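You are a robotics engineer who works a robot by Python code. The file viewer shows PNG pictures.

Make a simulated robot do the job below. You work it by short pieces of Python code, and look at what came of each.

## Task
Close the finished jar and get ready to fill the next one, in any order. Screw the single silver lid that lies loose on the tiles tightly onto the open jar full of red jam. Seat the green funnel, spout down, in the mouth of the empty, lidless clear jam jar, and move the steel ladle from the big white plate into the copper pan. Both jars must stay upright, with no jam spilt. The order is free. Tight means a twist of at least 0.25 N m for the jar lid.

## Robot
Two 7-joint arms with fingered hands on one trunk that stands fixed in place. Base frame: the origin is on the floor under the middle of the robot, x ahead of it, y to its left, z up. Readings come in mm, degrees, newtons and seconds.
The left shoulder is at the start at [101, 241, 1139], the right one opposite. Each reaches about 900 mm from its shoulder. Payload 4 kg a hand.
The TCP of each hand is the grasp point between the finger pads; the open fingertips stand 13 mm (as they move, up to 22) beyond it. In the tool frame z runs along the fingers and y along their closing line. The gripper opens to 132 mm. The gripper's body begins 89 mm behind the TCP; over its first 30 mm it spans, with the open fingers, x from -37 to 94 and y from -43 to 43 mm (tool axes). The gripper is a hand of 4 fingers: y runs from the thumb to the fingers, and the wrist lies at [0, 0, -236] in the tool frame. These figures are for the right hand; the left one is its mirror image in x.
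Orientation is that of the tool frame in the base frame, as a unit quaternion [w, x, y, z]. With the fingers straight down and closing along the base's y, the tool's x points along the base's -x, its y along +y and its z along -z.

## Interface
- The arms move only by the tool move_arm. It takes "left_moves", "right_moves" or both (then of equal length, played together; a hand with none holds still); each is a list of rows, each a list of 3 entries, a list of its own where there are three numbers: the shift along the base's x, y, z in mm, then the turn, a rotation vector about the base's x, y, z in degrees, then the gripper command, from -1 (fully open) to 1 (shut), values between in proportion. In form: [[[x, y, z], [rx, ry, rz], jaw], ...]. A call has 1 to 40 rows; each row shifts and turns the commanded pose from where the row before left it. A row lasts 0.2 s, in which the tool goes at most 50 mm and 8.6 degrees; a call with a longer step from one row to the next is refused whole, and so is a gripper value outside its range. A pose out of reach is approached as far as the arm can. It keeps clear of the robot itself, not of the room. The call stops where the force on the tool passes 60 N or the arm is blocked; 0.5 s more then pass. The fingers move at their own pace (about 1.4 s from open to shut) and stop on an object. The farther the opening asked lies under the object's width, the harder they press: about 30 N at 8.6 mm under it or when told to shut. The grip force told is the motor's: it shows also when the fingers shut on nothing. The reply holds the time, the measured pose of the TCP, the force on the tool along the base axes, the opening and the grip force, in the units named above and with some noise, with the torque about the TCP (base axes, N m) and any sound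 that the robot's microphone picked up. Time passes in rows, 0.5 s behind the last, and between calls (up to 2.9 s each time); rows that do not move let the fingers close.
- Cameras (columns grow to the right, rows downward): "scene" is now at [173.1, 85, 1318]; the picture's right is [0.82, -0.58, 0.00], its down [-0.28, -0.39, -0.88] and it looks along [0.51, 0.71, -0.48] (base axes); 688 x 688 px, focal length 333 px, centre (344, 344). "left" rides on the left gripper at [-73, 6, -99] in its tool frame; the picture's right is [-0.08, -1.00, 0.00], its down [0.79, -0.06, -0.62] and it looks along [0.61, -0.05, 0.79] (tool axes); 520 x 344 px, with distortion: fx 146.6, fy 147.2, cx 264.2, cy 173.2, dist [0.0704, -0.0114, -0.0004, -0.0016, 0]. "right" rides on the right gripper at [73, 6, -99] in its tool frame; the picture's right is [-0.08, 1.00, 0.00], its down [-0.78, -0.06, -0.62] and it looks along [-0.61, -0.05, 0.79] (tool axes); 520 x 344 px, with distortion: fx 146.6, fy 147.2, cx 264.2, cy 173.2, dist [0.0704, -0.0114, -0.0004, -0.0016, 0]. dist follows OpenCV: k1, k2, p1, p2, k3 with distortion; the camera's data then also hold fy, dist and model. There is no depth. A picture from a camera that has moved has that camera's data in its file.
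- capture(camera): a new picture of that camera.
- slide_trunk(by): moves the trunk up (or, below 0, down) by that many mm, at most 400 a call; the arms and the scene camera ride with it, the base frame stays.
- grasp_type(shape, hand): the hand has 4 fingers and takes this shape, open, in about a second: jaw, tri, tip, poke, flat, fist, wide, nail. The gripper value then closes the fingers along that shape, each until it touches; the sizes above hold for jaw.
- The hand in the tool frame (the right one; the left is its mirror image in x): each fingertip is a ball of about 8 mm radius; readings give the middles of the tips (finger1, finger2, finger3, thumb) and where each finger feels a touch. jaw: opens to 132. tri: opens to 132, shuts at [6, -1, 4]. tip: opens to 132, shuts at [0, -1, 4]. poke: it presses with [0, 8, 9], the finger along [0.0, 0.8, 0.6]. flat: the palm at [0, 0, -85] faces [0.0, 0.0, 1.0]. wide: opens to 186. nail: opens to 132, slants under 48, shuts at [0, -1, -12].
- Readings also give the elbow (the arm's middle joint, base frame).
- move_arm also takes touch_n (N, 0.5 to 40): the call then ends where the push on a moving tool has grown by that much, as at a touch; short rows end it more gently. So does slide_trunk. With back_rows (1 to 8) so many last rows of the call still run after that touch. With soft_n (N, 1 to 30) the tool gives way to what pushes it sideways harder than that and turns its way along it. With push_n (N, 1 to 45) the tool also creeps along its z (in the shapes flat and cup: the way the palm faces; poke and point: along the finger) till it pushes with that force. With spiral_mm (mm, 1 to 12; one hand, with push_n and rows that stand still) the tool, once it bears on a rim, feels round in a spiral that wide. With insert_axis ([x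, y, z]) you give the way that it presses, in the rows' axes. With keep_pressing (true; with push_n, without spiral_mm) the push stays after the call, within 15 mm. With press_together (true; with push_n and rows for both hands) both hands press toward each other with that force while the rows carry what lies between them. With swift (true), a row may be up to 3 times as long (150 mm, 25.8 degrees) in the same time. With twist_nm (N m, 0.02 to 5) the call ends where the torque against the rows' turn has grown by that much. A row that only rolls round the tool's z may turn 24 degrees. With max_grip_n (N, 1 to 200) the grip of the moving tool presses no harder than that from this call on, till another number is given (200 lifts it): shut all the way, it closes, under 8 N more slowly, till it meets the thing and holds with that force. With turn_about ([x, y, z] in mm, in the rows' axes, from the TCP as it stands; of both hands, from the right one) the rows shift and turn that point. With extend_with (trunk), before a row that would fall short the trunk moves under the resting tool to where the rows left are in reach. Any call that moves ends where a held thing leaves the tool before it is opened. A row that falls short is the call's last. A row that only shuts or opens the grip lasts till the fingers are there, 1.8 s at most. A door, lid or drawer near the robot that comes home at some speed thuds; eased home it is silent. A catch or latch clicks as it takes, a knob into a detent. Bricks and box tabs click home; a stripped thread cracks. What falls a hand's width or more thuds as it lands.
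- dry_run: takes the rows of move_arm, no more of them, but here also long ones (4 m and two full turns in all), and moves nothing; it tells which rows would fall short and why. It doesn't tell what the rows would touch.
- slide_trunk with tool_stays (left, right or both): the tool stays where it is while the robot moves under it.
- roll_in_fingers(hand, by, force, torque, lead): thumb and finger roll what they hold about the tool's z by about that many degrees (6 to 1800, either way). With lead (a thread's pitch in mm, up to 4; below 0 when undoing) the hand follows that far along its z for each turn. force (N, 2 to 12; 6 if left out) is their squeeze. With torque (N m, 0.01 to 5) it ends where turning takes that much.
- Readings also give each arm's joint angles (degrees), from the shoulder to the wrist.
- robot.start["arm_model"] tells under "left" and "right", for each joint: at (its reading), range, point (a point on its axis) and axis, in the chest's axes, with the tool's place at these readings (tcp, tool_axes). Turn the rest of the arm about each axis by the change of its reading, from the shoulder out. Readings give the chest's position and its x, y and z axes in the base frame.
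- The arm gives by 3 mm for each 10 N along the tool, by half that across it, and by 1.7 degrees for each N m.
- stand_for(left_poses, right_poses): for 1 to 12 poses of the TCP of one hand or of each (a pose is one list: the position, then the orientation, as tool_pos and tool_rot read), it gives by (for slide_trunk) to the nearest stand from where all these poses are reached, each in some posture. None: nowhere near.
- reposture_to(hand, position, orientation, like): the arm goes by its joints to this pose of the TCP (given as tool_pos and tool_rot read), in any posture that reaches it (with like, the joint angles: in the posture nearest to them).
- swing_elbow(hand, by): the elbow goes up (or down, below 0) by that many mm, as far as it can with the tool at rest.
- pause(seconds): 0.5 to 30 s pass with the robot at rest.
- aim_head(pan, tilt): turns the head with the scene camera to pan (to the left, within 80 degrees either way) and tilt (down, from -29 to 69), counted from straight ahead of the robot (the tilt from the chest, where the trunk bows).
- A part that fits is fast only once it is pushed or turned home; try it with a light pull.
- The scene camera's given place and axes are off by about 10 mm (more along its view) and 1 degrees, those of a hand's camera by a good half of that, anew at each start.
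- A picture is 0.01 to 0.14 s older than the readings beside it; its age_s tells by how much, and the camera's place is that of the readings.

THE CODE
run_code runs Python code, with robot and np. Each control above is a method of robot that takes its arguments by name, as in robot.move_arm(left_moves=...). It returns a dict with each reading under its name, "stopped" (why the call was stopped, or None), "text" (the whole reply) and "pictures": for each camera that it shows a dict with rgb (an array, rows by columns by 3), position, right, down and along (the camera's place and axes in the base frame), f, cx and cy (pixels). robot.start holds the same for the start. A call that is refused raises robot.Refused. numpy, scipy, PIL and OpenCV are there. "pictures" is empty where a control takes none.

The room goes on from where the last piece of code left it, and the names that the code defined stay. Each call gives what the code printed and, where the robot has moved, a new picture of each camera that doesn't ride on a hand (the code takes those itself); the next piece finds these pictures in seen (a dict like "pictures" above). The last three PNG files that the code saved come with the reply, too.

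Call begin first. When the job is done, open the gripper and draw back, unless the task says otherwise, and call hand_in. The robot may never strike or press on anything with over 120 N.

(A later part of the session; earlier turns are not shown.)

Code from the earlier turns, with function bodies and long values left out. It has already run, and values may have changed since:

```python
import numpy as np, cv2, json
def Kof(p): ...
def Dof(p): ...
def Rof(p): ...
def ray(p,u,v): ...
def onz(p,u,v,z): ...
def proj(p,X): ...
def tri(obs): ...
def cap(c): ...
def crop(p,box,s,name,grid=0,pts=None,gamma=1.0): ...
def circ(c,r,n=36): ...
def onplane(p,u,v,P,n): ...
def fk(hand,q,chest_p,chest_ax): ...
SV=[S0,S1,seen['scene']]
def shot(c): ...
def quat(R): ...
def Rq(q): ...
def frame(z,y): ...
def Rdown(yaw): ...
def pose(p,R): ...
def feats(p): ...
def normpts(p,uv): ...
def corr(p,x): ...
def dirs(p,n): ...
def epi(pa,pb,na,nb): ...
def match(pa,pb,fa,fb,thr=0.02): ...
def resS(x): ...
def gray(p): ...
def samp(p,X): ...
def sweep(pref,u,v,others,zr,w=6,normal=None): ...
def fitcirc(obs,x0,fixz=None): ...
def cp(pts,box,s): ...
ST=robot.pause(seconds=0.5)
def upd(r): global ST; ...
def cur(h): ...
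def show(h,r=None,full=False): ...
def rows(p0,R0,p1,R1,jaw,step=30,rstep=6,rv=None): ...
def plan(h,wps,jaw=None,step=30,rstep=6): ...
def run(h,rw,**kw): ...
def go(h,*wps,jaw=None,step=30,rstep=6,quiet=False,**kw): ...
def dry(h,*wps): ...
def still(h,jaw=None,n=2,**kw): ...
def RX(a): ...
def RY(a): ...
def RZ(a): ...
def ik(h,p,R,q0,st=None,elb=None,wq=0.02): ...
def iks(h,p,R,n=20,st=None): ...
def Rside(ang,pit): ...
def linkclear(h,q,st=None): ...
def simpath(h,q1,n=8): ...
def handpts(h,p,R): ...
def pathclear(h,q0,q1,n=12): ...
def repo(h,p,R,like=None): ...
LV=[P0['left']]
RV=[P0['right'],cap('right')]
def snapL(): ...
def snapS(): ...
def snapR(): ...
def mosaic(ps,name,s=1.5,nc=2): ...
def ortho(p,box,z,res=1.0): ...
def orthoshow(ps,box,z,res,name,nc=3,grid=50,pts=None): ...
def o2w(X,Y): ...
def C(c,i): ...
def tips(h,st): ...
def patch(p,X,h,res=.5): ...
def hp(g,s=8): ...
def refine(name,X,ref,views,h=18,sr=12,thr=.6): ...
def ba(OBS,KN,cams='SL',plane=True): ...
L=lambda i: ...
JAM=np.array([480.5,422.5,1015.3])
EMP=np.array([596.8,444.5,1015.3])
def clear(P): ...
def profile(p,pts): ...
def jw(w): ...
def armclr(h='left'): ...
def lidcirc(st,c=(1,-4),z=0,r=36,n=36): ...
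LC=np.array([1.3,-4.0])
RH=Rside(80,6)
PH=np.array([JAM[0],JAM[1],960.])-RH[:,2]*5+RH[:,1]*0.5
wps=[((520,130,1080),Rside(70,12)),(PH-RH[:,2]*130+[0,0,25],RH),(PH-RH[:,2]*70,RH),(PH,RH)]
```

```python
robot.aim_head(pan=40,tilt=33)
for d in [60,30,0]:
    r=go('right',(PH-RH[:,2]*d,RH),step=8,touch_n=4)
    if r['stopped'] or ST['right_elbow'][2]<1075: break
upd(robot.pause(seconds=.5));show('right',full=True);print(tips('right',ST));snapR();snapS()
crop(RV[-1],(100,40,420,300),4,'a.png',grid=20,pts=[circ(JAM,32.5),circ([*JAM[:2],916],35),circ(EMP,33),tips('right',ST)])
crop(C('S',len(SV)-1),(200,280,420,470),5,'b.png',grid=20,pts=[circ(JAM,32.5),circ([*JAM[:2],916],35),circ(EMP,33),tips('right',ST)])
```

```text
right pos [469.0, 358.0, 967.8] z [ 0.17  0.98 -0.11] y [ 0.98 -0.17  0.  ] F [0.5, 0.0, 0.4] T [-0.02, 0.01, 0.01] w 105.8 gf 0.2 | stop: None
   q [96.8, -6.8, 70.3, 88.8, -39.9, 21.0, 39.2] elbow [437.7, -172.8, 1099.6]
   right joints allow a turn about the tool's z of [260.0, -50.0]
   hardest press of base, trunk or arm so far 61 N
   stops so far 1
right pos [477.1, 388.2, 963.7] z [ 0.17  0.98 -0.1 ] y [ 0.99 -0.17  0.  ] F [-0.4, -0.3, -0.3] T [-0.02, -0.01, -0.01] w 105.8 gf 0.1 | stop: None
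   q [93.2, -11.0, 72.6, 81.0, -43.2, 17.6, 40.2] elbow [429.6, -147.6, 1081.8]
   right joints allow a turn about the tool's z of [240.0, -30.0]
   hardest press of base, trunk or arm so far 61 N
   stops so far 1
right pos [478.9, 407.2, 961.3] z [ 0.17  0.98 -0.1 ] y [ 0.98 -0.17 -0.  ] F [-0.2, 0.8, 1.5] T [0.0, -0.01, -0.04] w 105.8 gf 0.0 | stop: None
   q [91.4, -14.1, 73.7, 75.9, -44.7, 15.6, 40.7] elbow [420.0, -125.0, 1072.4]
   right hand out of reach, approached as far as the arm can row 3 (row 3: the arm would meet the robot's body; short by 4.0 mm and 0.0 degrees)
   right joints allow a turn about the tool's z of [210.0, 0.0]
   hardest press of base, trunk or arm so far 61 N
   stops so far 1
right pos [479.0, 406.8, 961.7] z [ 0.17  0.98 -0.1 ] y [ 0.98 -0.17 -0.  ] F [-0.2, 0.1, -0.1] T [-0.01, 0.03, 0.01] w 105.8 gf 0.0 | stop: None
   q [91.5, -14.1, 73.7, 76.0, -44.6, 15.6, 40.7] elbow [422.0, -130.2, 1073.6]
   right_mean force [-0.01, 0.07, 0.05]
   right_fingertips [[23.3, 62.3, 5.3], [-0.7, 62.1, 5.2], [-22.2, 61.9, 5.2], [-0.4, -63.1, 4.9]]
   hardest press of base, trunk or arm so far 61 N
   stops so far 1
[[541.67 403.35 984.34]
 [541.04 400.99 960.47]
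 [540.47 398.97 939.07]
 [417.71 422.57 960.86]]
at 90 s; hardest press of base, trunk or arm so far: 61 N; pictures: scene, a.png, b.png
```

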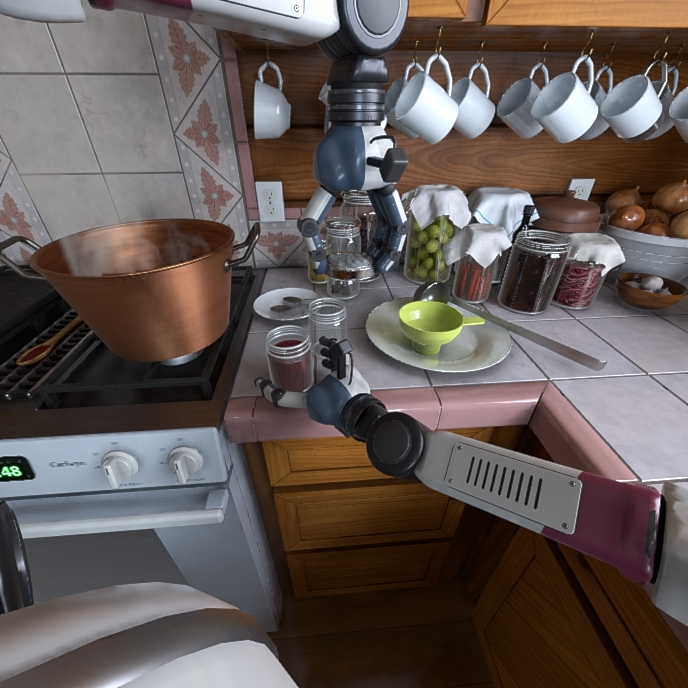

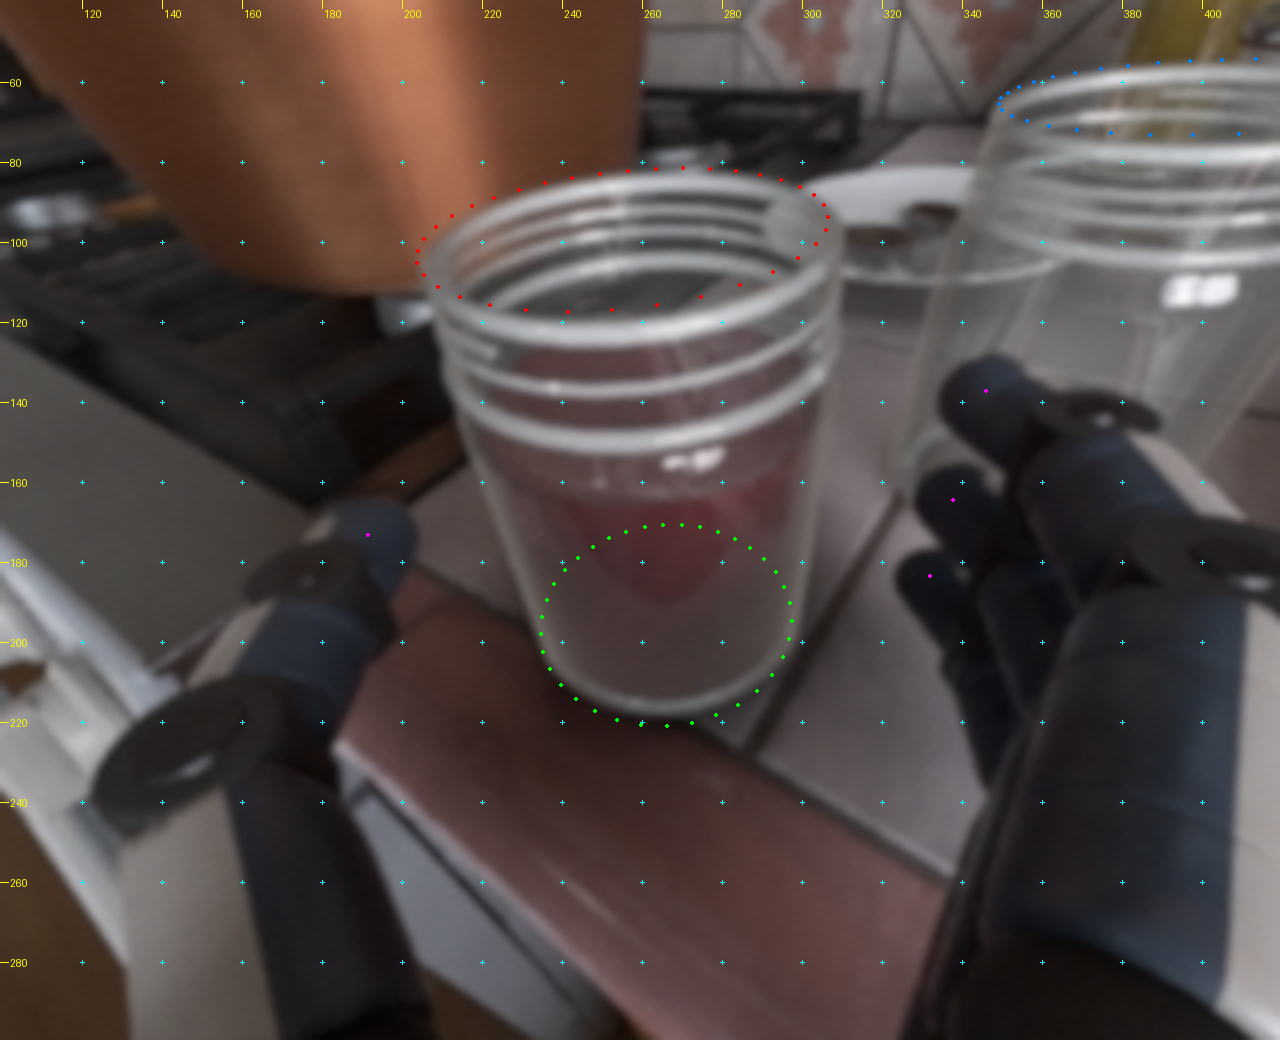

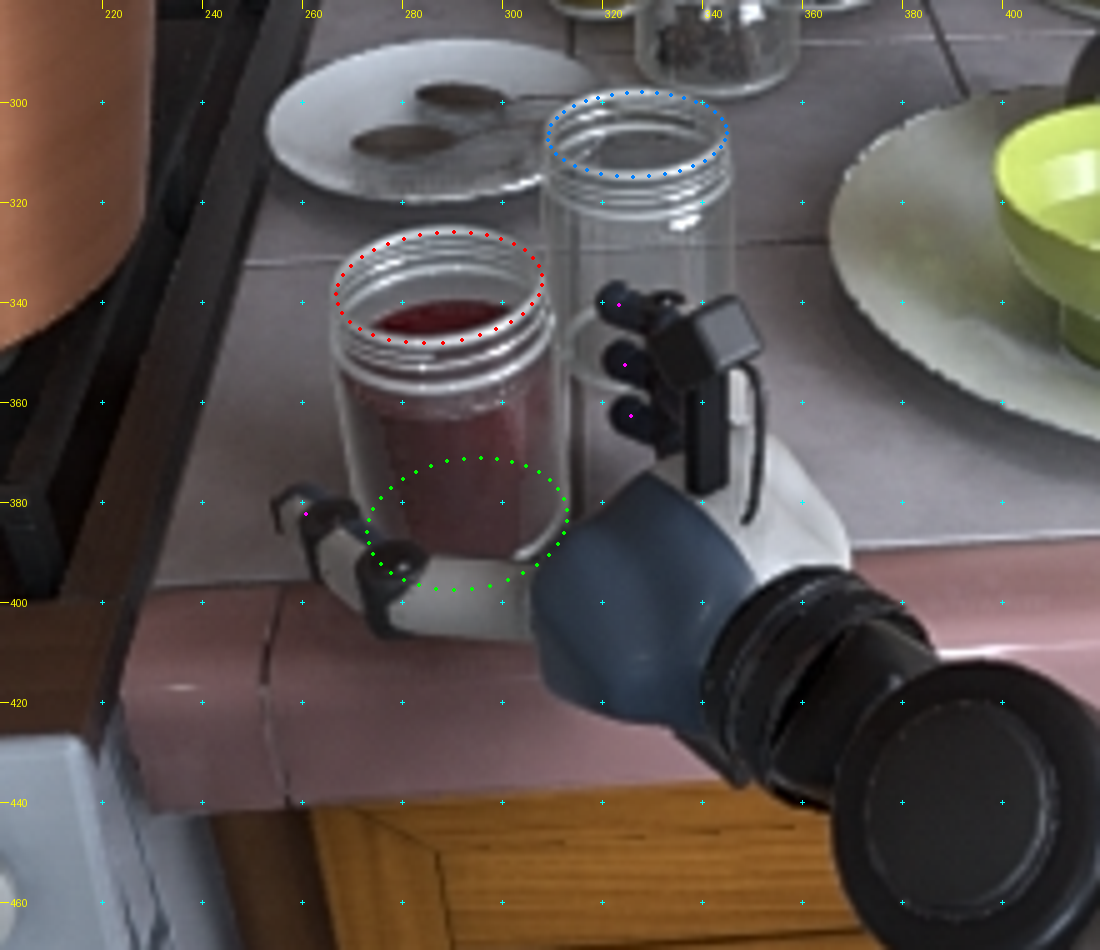

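```python
for ang in [76,80,83,86,90]:
    for pit in [3,8]:
        Rr=Rside(ang,pit);pp=np.array([JAM[0],JAM[1]+.5,960.])-Rr[:,2]*3+Rr[:,1]*.5
        t=robot.dry_run(right_moves=plan('right',[(pp,Rr)],None,5,2))['text'];print(ang,pit,t.split('\n')[0][:230])
```

```text
76 3 right hand would fall short: row 3 (row 3: the arm would meet the robot's body; short by 5.0 mm and 2.0 degrees; no clear posture reaches the last pose from here; with extend_with the robot looks for a place from which the rows ar
76 8 right hand would fall short: row 3 (row 3: the arm would meet the robot's body; short by 5.0 mm and 2.0 degrees; no clear posture reaches the last pose from here; with extend_with the robot looks for a place from which the rows ar
80 3 right hand would fall short: row 3 (row 3: the arm would meet the robot's body; short by 4.0 mm and 1.0 degrees; no clear posture reaches the last pose from here; with extend_with the robot looks for a place from which the rows ar
80 8 right hand would fall short: row 3 (row 3: the arm would meet the robot's body; short by 5.0 mm and 1.0 degrees; no clear posture reaches the last pose from here; with extend_with the robot looks for a place from which the rows ar
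83 3 right hand would fall short: row 3 (row 3: the arm would meet the robot's body; short by 4.0 mm and 1.0 degrees; the last pose is in reach with the trunk moved by -50.0 mm; with extend_with the robot looks for a place from which t
83 8 right hand would fall short: row 3 (row 3: the arm would meet the robot's body; short by 5.0 mm and 1.0 degrees; the last pose is in reach with the trunk moved by -50.0 mm; with extend_with the robot looks for a place from which t
86 3 every row is in reach
86 8 right hand would fall short: row 4 (row 4: the arm would meet the robot's body; short by 4.0 mm and 2.0 degrees; the last pose is in reach with the trunk moved by -50.0 mm; with extend_with the robot looks for a place from which t
90 3 every row is in reach
90 8 every row is in reach
at 90 s; hardest press of base, trunk or arm so far: 61 N; pictures: scene
```

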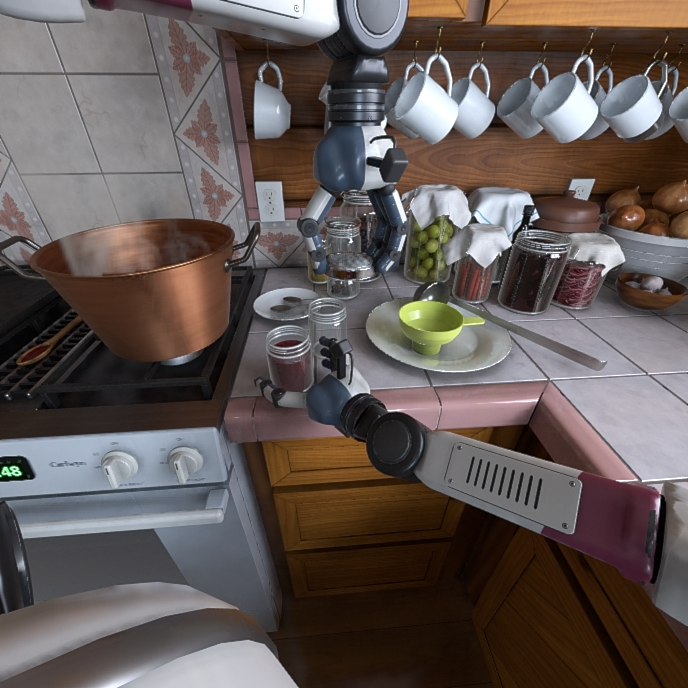

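```python
still('right',jw(98),2)
RH=Rside(89,6);PH=np.array([JAM[0],JAM[1]+.7,960.])-RH[:,2]*4+RH[:,1]*.5
dry('right',(PH,RH))
r=go('right',(PH,RH),step=4,rstep=1.5,touch_n=4)
upd(robot.pause(seconds=.5));show('right',full=True);print(tips('right',ST));snapR();snapS()
crop(RV[-1],(100,40,420,300),4,'a.png',grid=20,pts=[circ(JAM,32.5),circ([*JAM[:2],916],35),circ(EMP,33),tips('right',ST)])
```

```text
right hand would fall short: row 1 (row 1: the arm would meet the robot's body; short by 3.0 mm and 2.0 degrees; the last pose is in reach with the trunk moved by -50.0 mm; with extend_with the robot looks for a place from which the rows are in reach)
right fingertips at the last pose, as now bent (base frame): [[536.0, 427.0, 982.0], [536.0, 424.0, 959.0], [536.0, 422.0, 937.0], [423.0, 425.0, 960.0]]
right pos [478.6, 417.4, 960.5] z [ 0.06  0.99 -0.11] y [ 1.   -0.06 -0.  ] F [-0.1, -0.2, 0.0] T [0.0, 0.01, 0.0] w 96.5 gf 0.1 | stop: None
   q [80.2, -14.1, 88.2, 68.9, -58.5, -3.2, 37.9] elbow [403.6, -126.3, 1019.1]
   right joints allow a turn about the tool's z of [50.0, -40.0]
   hardest press of base, trunk or arm so far 61 N
   stops so far 1
right pos [478.4, 417.4, 960.5] z [ 0.06  0.99 -0.11] y [ 1.   -0.06 -0.  ] F [-0.1, -0.3, 0.1] T [0.0, 0.0, -0.02] w 96.5 gf 0.1 | stop: None
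   q [80.2, -14.0, 88.2, 68.9, -58.5, -3.1, 37.9] elbow [403.6, -126.3, 1019.1]
   right_mean force [0.02, -0.23, -0.19]
   right_fingertips [[23.5, 57.1, 6.1], [-0.3, 57.7, 6.7], [-22.9, 57.0, 5.8], [-0.7, -57.2, 4.5]]
   hardest press of base, trunk or arm so far 61 N
   stops so far 1
[[535.98 422.43 983.05]
 [536.4  420.43 959.33]
 [535.43 417.14 936.96]
 [421.58 425.35 959.47]]
at 93 s; hardest press of base, trunk or arm so far: 61 N; pictures: scene, a.png
```

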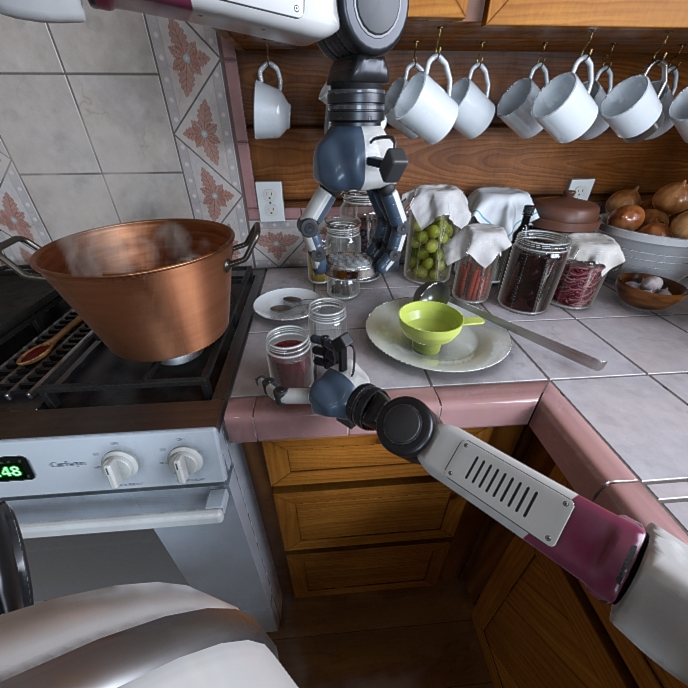

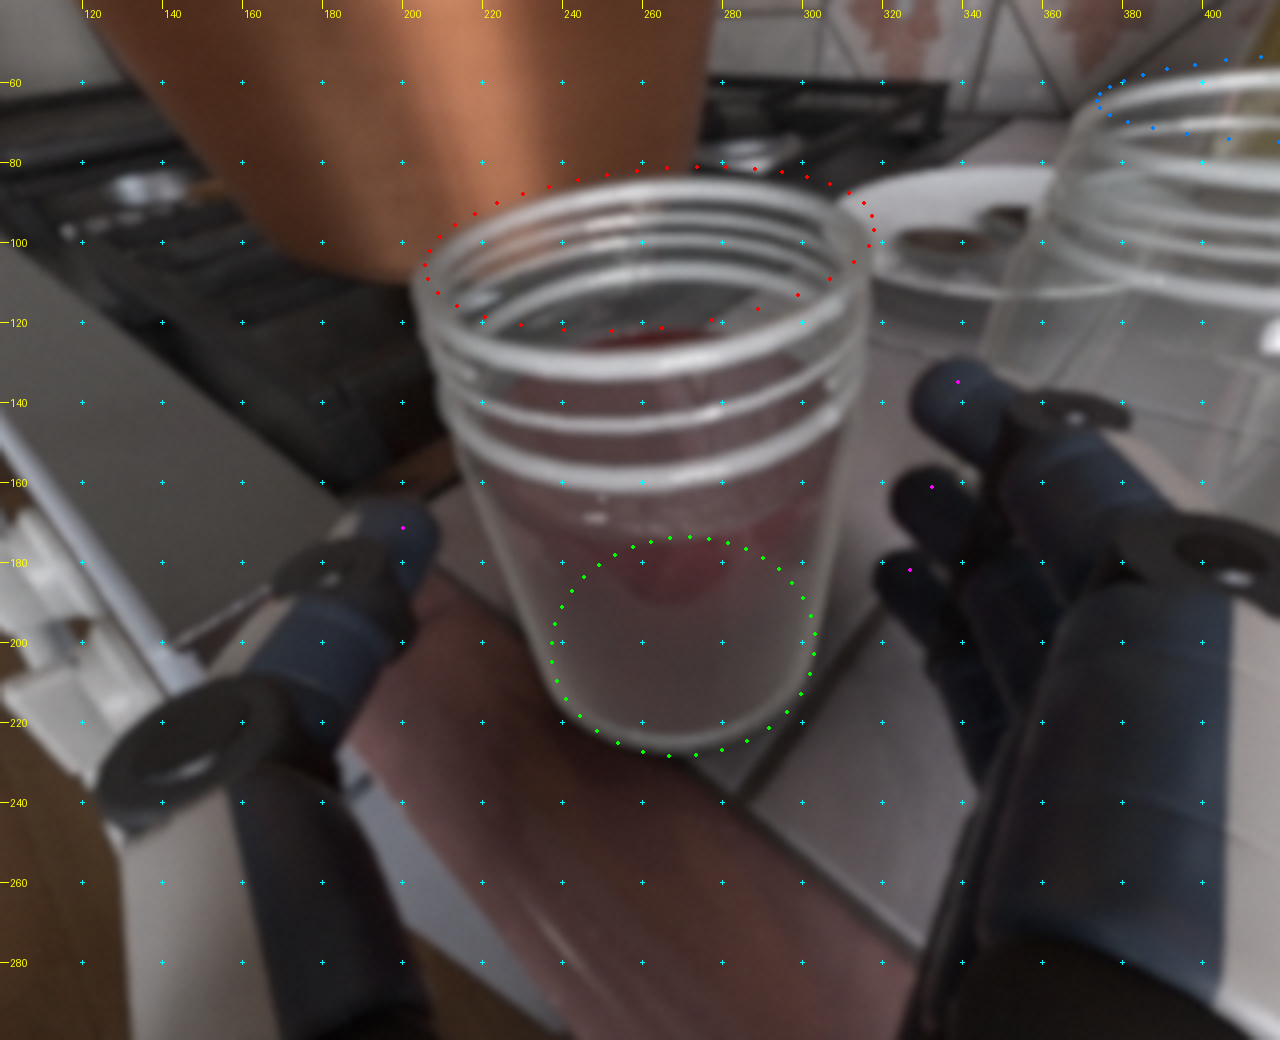

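```python
still('right',jw(80),1);show('right',full=True)
still('right',1.0,3,max_grip_n=6);upd(robot.pause(seconds=1));show('right',full=True)
still('right',1.0,3,max_grip_n=22);upd(robot.pause(seconds=1));show('right',full=True)
snapR();snapS()
crop(RV[-1],(100,40,420,300),4,'a.png',grid=20,pts=[circ(JAM,32.5),circ([*JAM[:2],916],35),circ(EMP,33),tips('right',ST)])
crop(C('S',len(SV)-1),(240,290,380,420),8,'b.png',grid=20,pts=[circ(JAM,32.5),circ([*JAM[:2],916],35),circ(EMP,33),tips('right',ST)])
```

```text
right pos [478.4, 417.4, 960.6] z [ 0.06  0.99 -0.11] y [ 1.   -0.06 -0.  ] F [0.0, 0.7, -0.3] T [0.02, 0.04, 0.02] w 78.7 gf 0.0 | stop: None
   q [80.2, -14.0, 88.1, 68.9, -58.5, -3.1, 37.9] elbow [405.7, -128.9, 1018.9]
   right_mean force [0.11, 0.2, -0.11]
   right_fingertips [[23.2, 47.2, 5.5], [-0.6, 46.9, 5.8], [-22.2, 46.9, 6.2], [-0.2, -48.6, 4.1]]
   right joints allow a turn about the tool's z of [50.0, -40.0]
   hardest press of base, trunk or arm so far 61 N
   stops so far 1
right pos [478.8, 417.6, 960.5] z [ 0.06  0.99 -0.11] y [ 1.   -0.06 -0.  ] F [0.9, -0.4, 0.2] T [0.05, 0.02, -0.07] w 64.7 gf 5.8 | stop: None
   q [80.2, -14.1, 88.1, 68.9, -58.5, -3.0, 38.0] elbow [402.7, -128.1, 1021.0]
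   right_mean force [1.55, 0.3, 0.02]
   right_fingertips [[22.9, 39.4, 4.5], [0.1, 41.0, 4.7], [-22.3, 42.2, 5.1], [0.0, -42.2, 3.0]]
   right_touch [[23.1, 34.2, 5.1], [0.2, 33.4, 5.0], [-23.0, 35.0, 5.0], [0.4, -34.8, 4.4]]
   hardest press of base, trunk or arm so far 61 N
   stops so far 1
right pos [478.7, 417.7, 960.5] z [ 0.06  0.99 -0.11] y [ 1.   -0.06 -0.  ] F [1.2, 0.4, 0.0] T [-0.02, 0.01, 0.02] w 62.9 gf 22.2 | stop: None
   q [80.1, -14.1, 88.2, 68.9, -58.5, -3.2, 37.9] elbow [402.8, -124.6, 1017.8]
   right_mean force [1.4, 0.74, 0.21]
   right_fingertips [[23.0, 39.8, 5.1], [0.1, 39.6, 5.7], [-22.7, 41.5, 4.7], [1.0, -41.1, 3.0]]
   right_touch [[22.9, 34.1, 5.0], [-0.1, 34.2, 4.8], [-22.4, 34.4, 5.4], [0.3, -34.4, 4.6]]
   hardest press of base, trunk or arm so far 61 N
   stops so far 1
at 99 s; hardest press of base, trunk or arm so far: 61 N; pictures: scene, a.png, b.png
```

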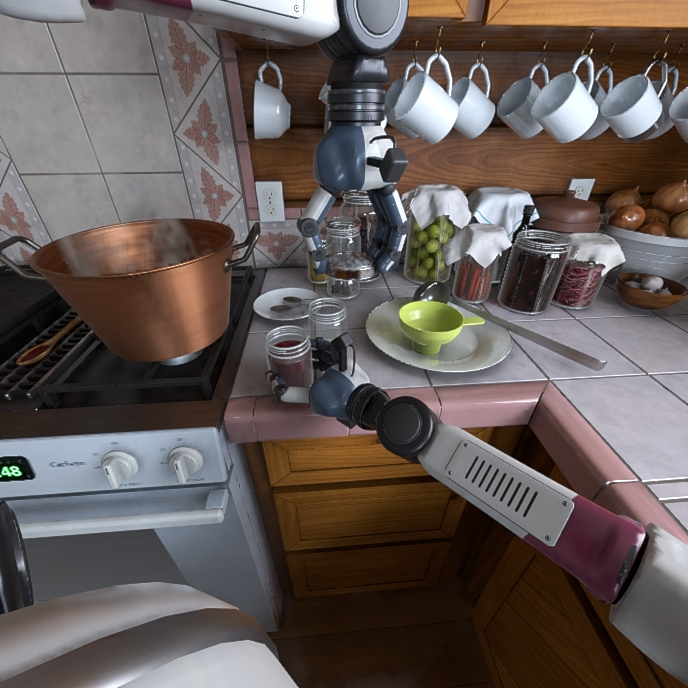

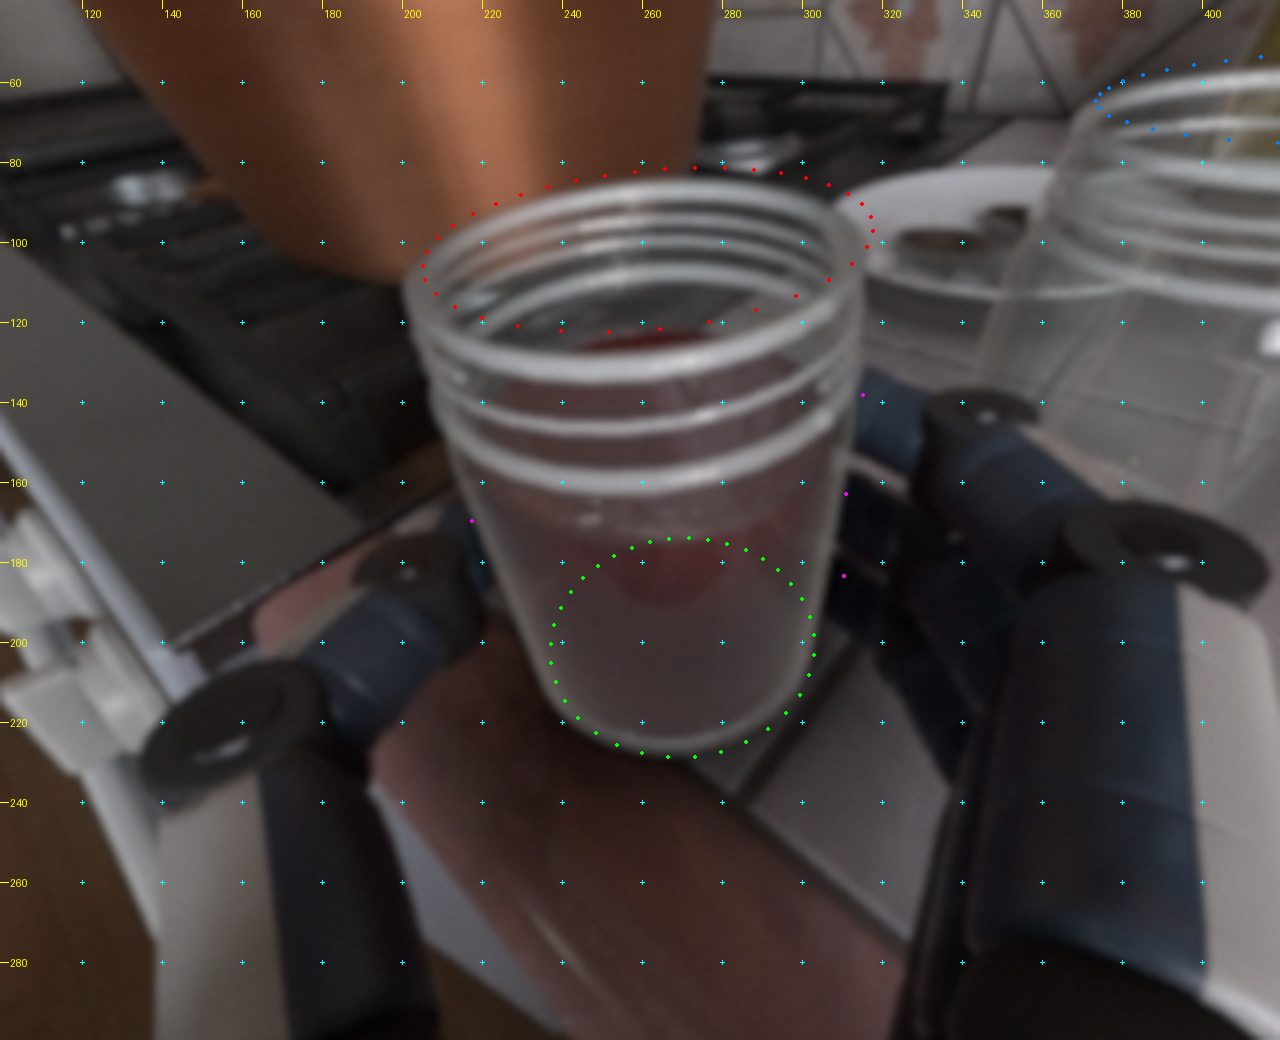

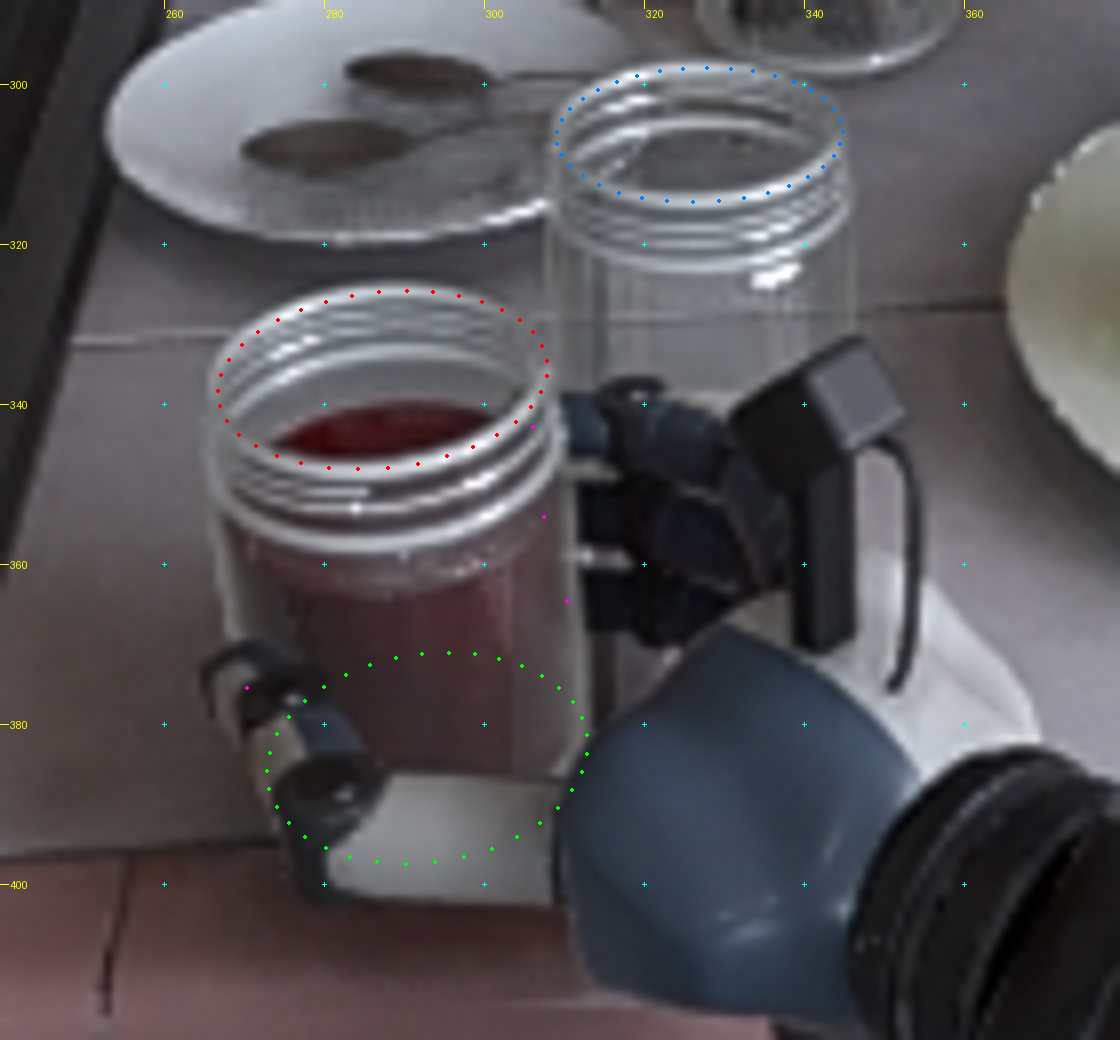

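```python
JAM=np.array([479.3,422.5,1015.3])
def lidpose(z,yaw,c=None):
    R=Rdown(yaw);c=JAM if c is None else c
    return np.array([c[0],c[1],z])-R[:,:2]@LC,R
wp=[((500,380,1130),Rdown(-70)),lidpose(1085,-20)]
dry('left',*wp,lidpose(1030,-20),lidpose(1020,-110),lidpose(1020,-200),lidpose(1020,-270))
r=go('left',*wp,step=15,rstep=6);armclr()
snapL();snapS();snapR()
crop(L(len(LV)-1),(170,40,370,220),6.5,'a.png',grid=20,pts=[circ(JAM,32.5),lidcirc(ST,LC,14,35)])
crop(C('S',len(SV)-1),(230,250,370,390),8,'b.png',grid=20,pts=[circ(JAM,32.5),lidcirc(ST,LC,14,35)])
```

```text
every row is in reach
left fingertips at the last pose, as now bent (base frame): [[445.0, 447.0, 1014.0], [437.0, 424.0, 1014.0], [443.0, 401.0, 1014.0], [520.0, 424.0, 1016.0]]
left pos [481.8, 426.1, 1084.2] z [ 0. -0. -1.] y [ 0.34  0.94 -0.  ] F [-0.5, 0.2, 0.4] T [-0.03, 0.04, 0.01] w 60.8 gf 20.0 | stop: None
   q [159.3, 68.6, 49.6, 102.7, -68.7, -100.2, 99.1] elbow [196.9, 553.7, 1251.2]
   left_touch [[-20.4, 24.7, 4.6], [0.9, 31.6, 4.0], [21.8, 27.5, 4.1], [0.0, -39.8, 2.7]]
   left joints allow a turn about the tool's z of [270.0, -70.0]
   hardest press of base, trunk or arm so far 61 N
   stops so far 1
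   link clearance pan,cab [103. 250.] wrist [ 481.  428. 1321.]
at 104 s; hardest press of base, trunk or arm so far: 61 N; pictures: scene, a.png, b.png
```

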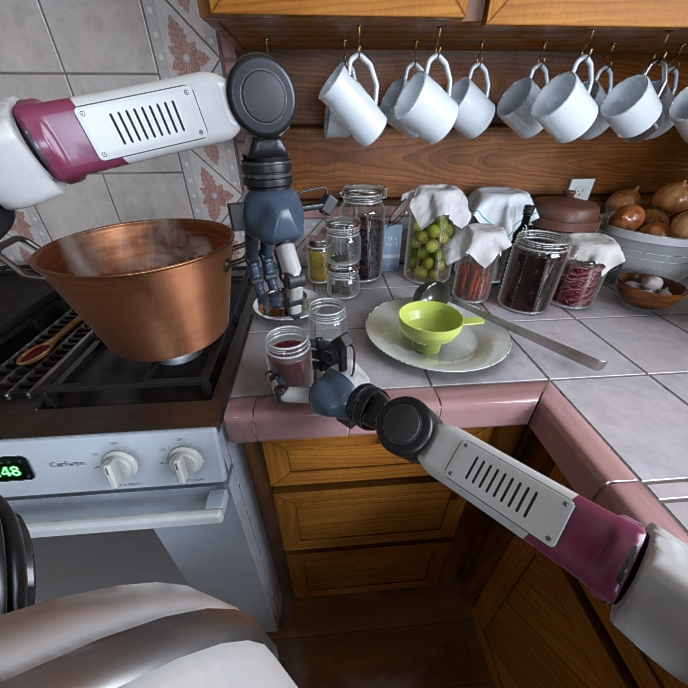

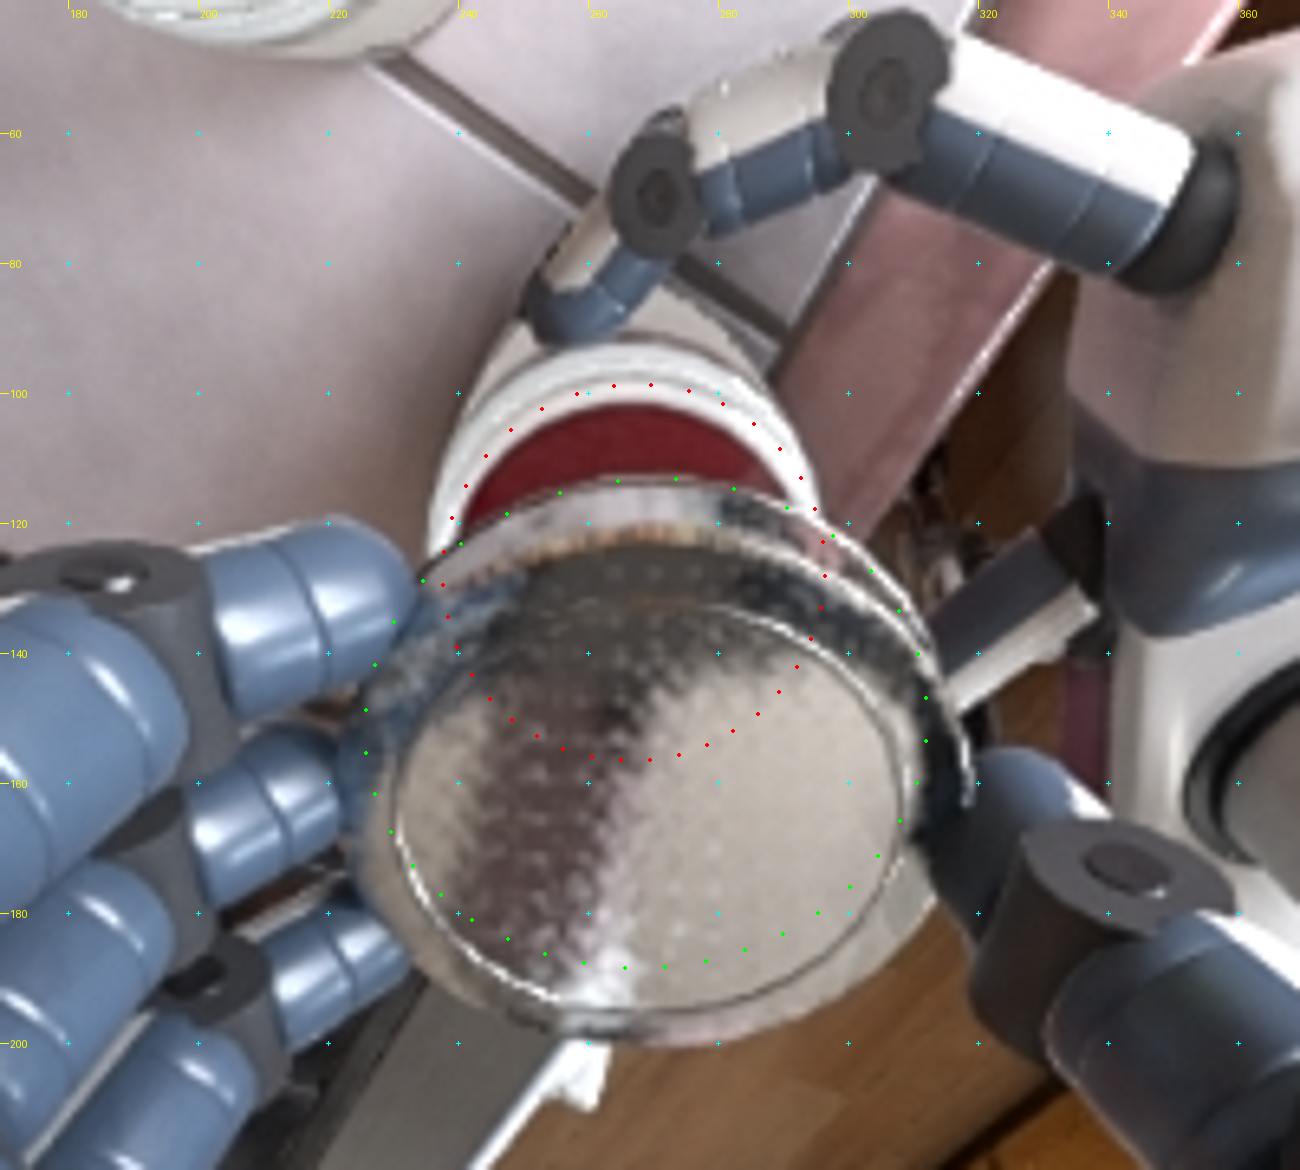

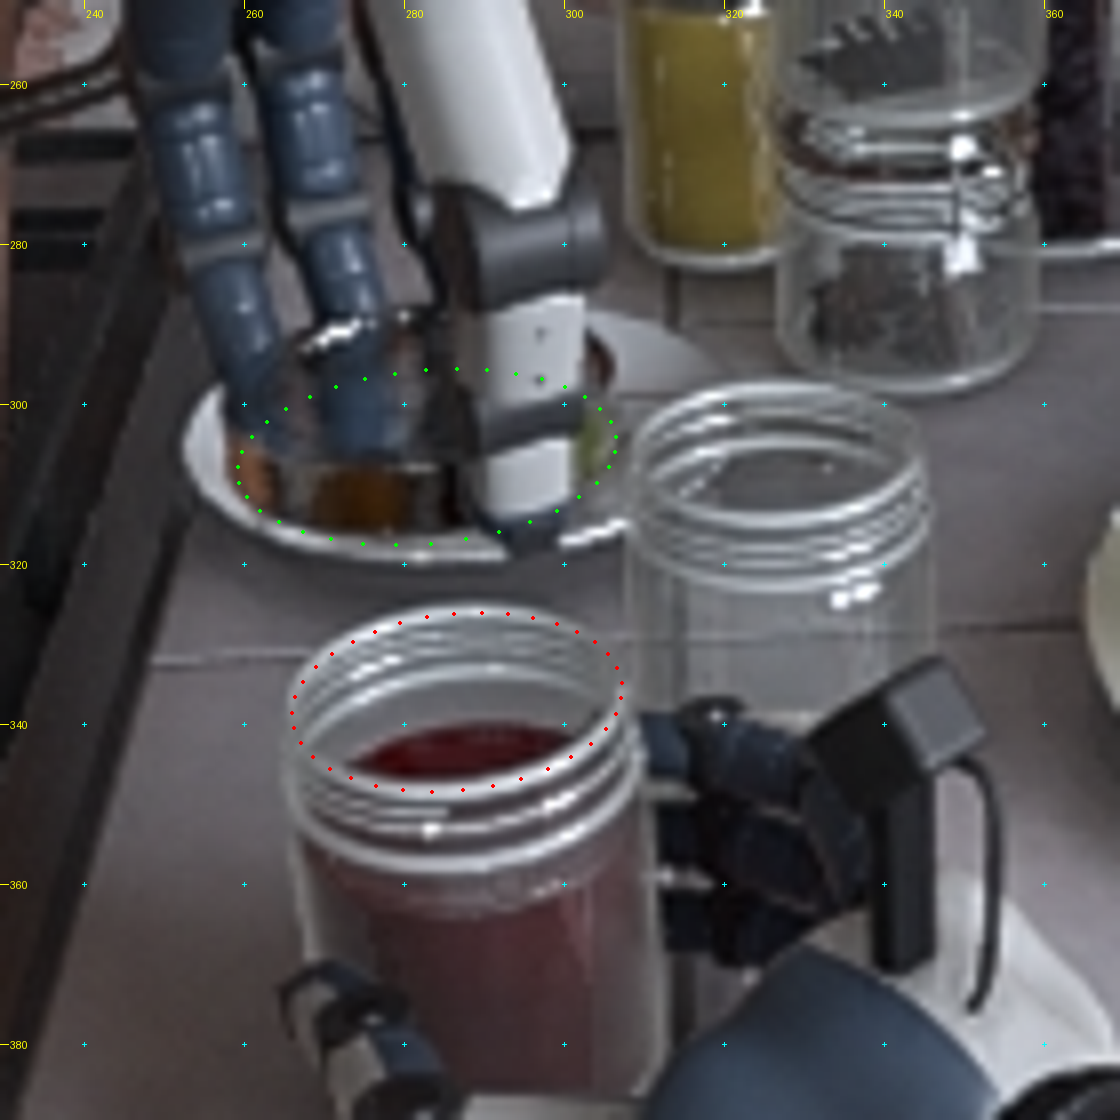

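```python
r=upd(robot.swing_elbow(hand='left',by=150));show('left');armclr()
JAM=np.array([479.4,423.8,1015.3])
r=go('left',lidpose(1042,-20),step=8,touch_n=4);armclr()
snapL();snapS();snapR()
print('lid centre',lidcirc(ST,LC,14,35).mean(0))
crop(L(len(LV)-1),(190,70,350,210),8,'a.png',grid=20,pts=[circ(JAM,32.5),lidcirc(ST,LC,14,35)])
crop(RV[-1],(160,20,380,190),6,'b.png',grid=20,pts=[circ(JAM,32.5),lidcirc(ST,LC,14,35)])
```

```text
left pos [481.6, 426.3, 1083.6] z [ 0. -0. -1.] y [ 0.34  0.94 -0.  ] F [0.5, -0.9, -0.2] T [0.02, 0.0, -0.02] w 60.8 gf 19.9 | stop: None
   q [169.3, 64.2, 35.4, 102.7, -64.4, -94.4, 96.4] elbow [187.9, 540.7, 1282.0]
   left_touch [[-19.9, 25.0, 4.1], [0.9, 32.8, 5.2], [21.1, 26.5, 5.2], [0.1, -41.0, 3.1]]
   left hand out of reach, approached as far as the arm can row 1
   hardest press of base, trunk or arm so far 61 N
   stops so far 1
   link clearance pan,cab [103. 249.] wrist [ 482.  427. 1321.]
left pos [482.0, 426.9, 1042.7] z [ 0. -0. -1.] y [ 0.34  0.94 -0.  ] F [0.6, 0.3, -0.4] T [-0.01, 0.02, 0.0] w 60.8 gf 20.0 | stop: None
   q [157.9, 70.6, 45.9, 106.1, -71.5, -95.3, 99.5] elbow [196.1, 557.8, 1240.0]
   left_touch [[-19.4, 25.0, 5.1], [0.3, 32.8, 4.2], [21.6, 27.6, 4.8], [0.4, -39.9, 3.0]]
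   left joints allow a turn about the tool's z of [270.0, -70.0]
   hardest press of base, trunk or arm so far 61 N
   stops so far 1
   link clearance pan,cab [102. 267.] wrist [ 480.  428. 1279.]
lid centre [ 479.02  423.56 1029.2 ]
at 107 s; hardest press of base, trunk or arm so far: 61 N; pictures: scene, a.png, b.png
```

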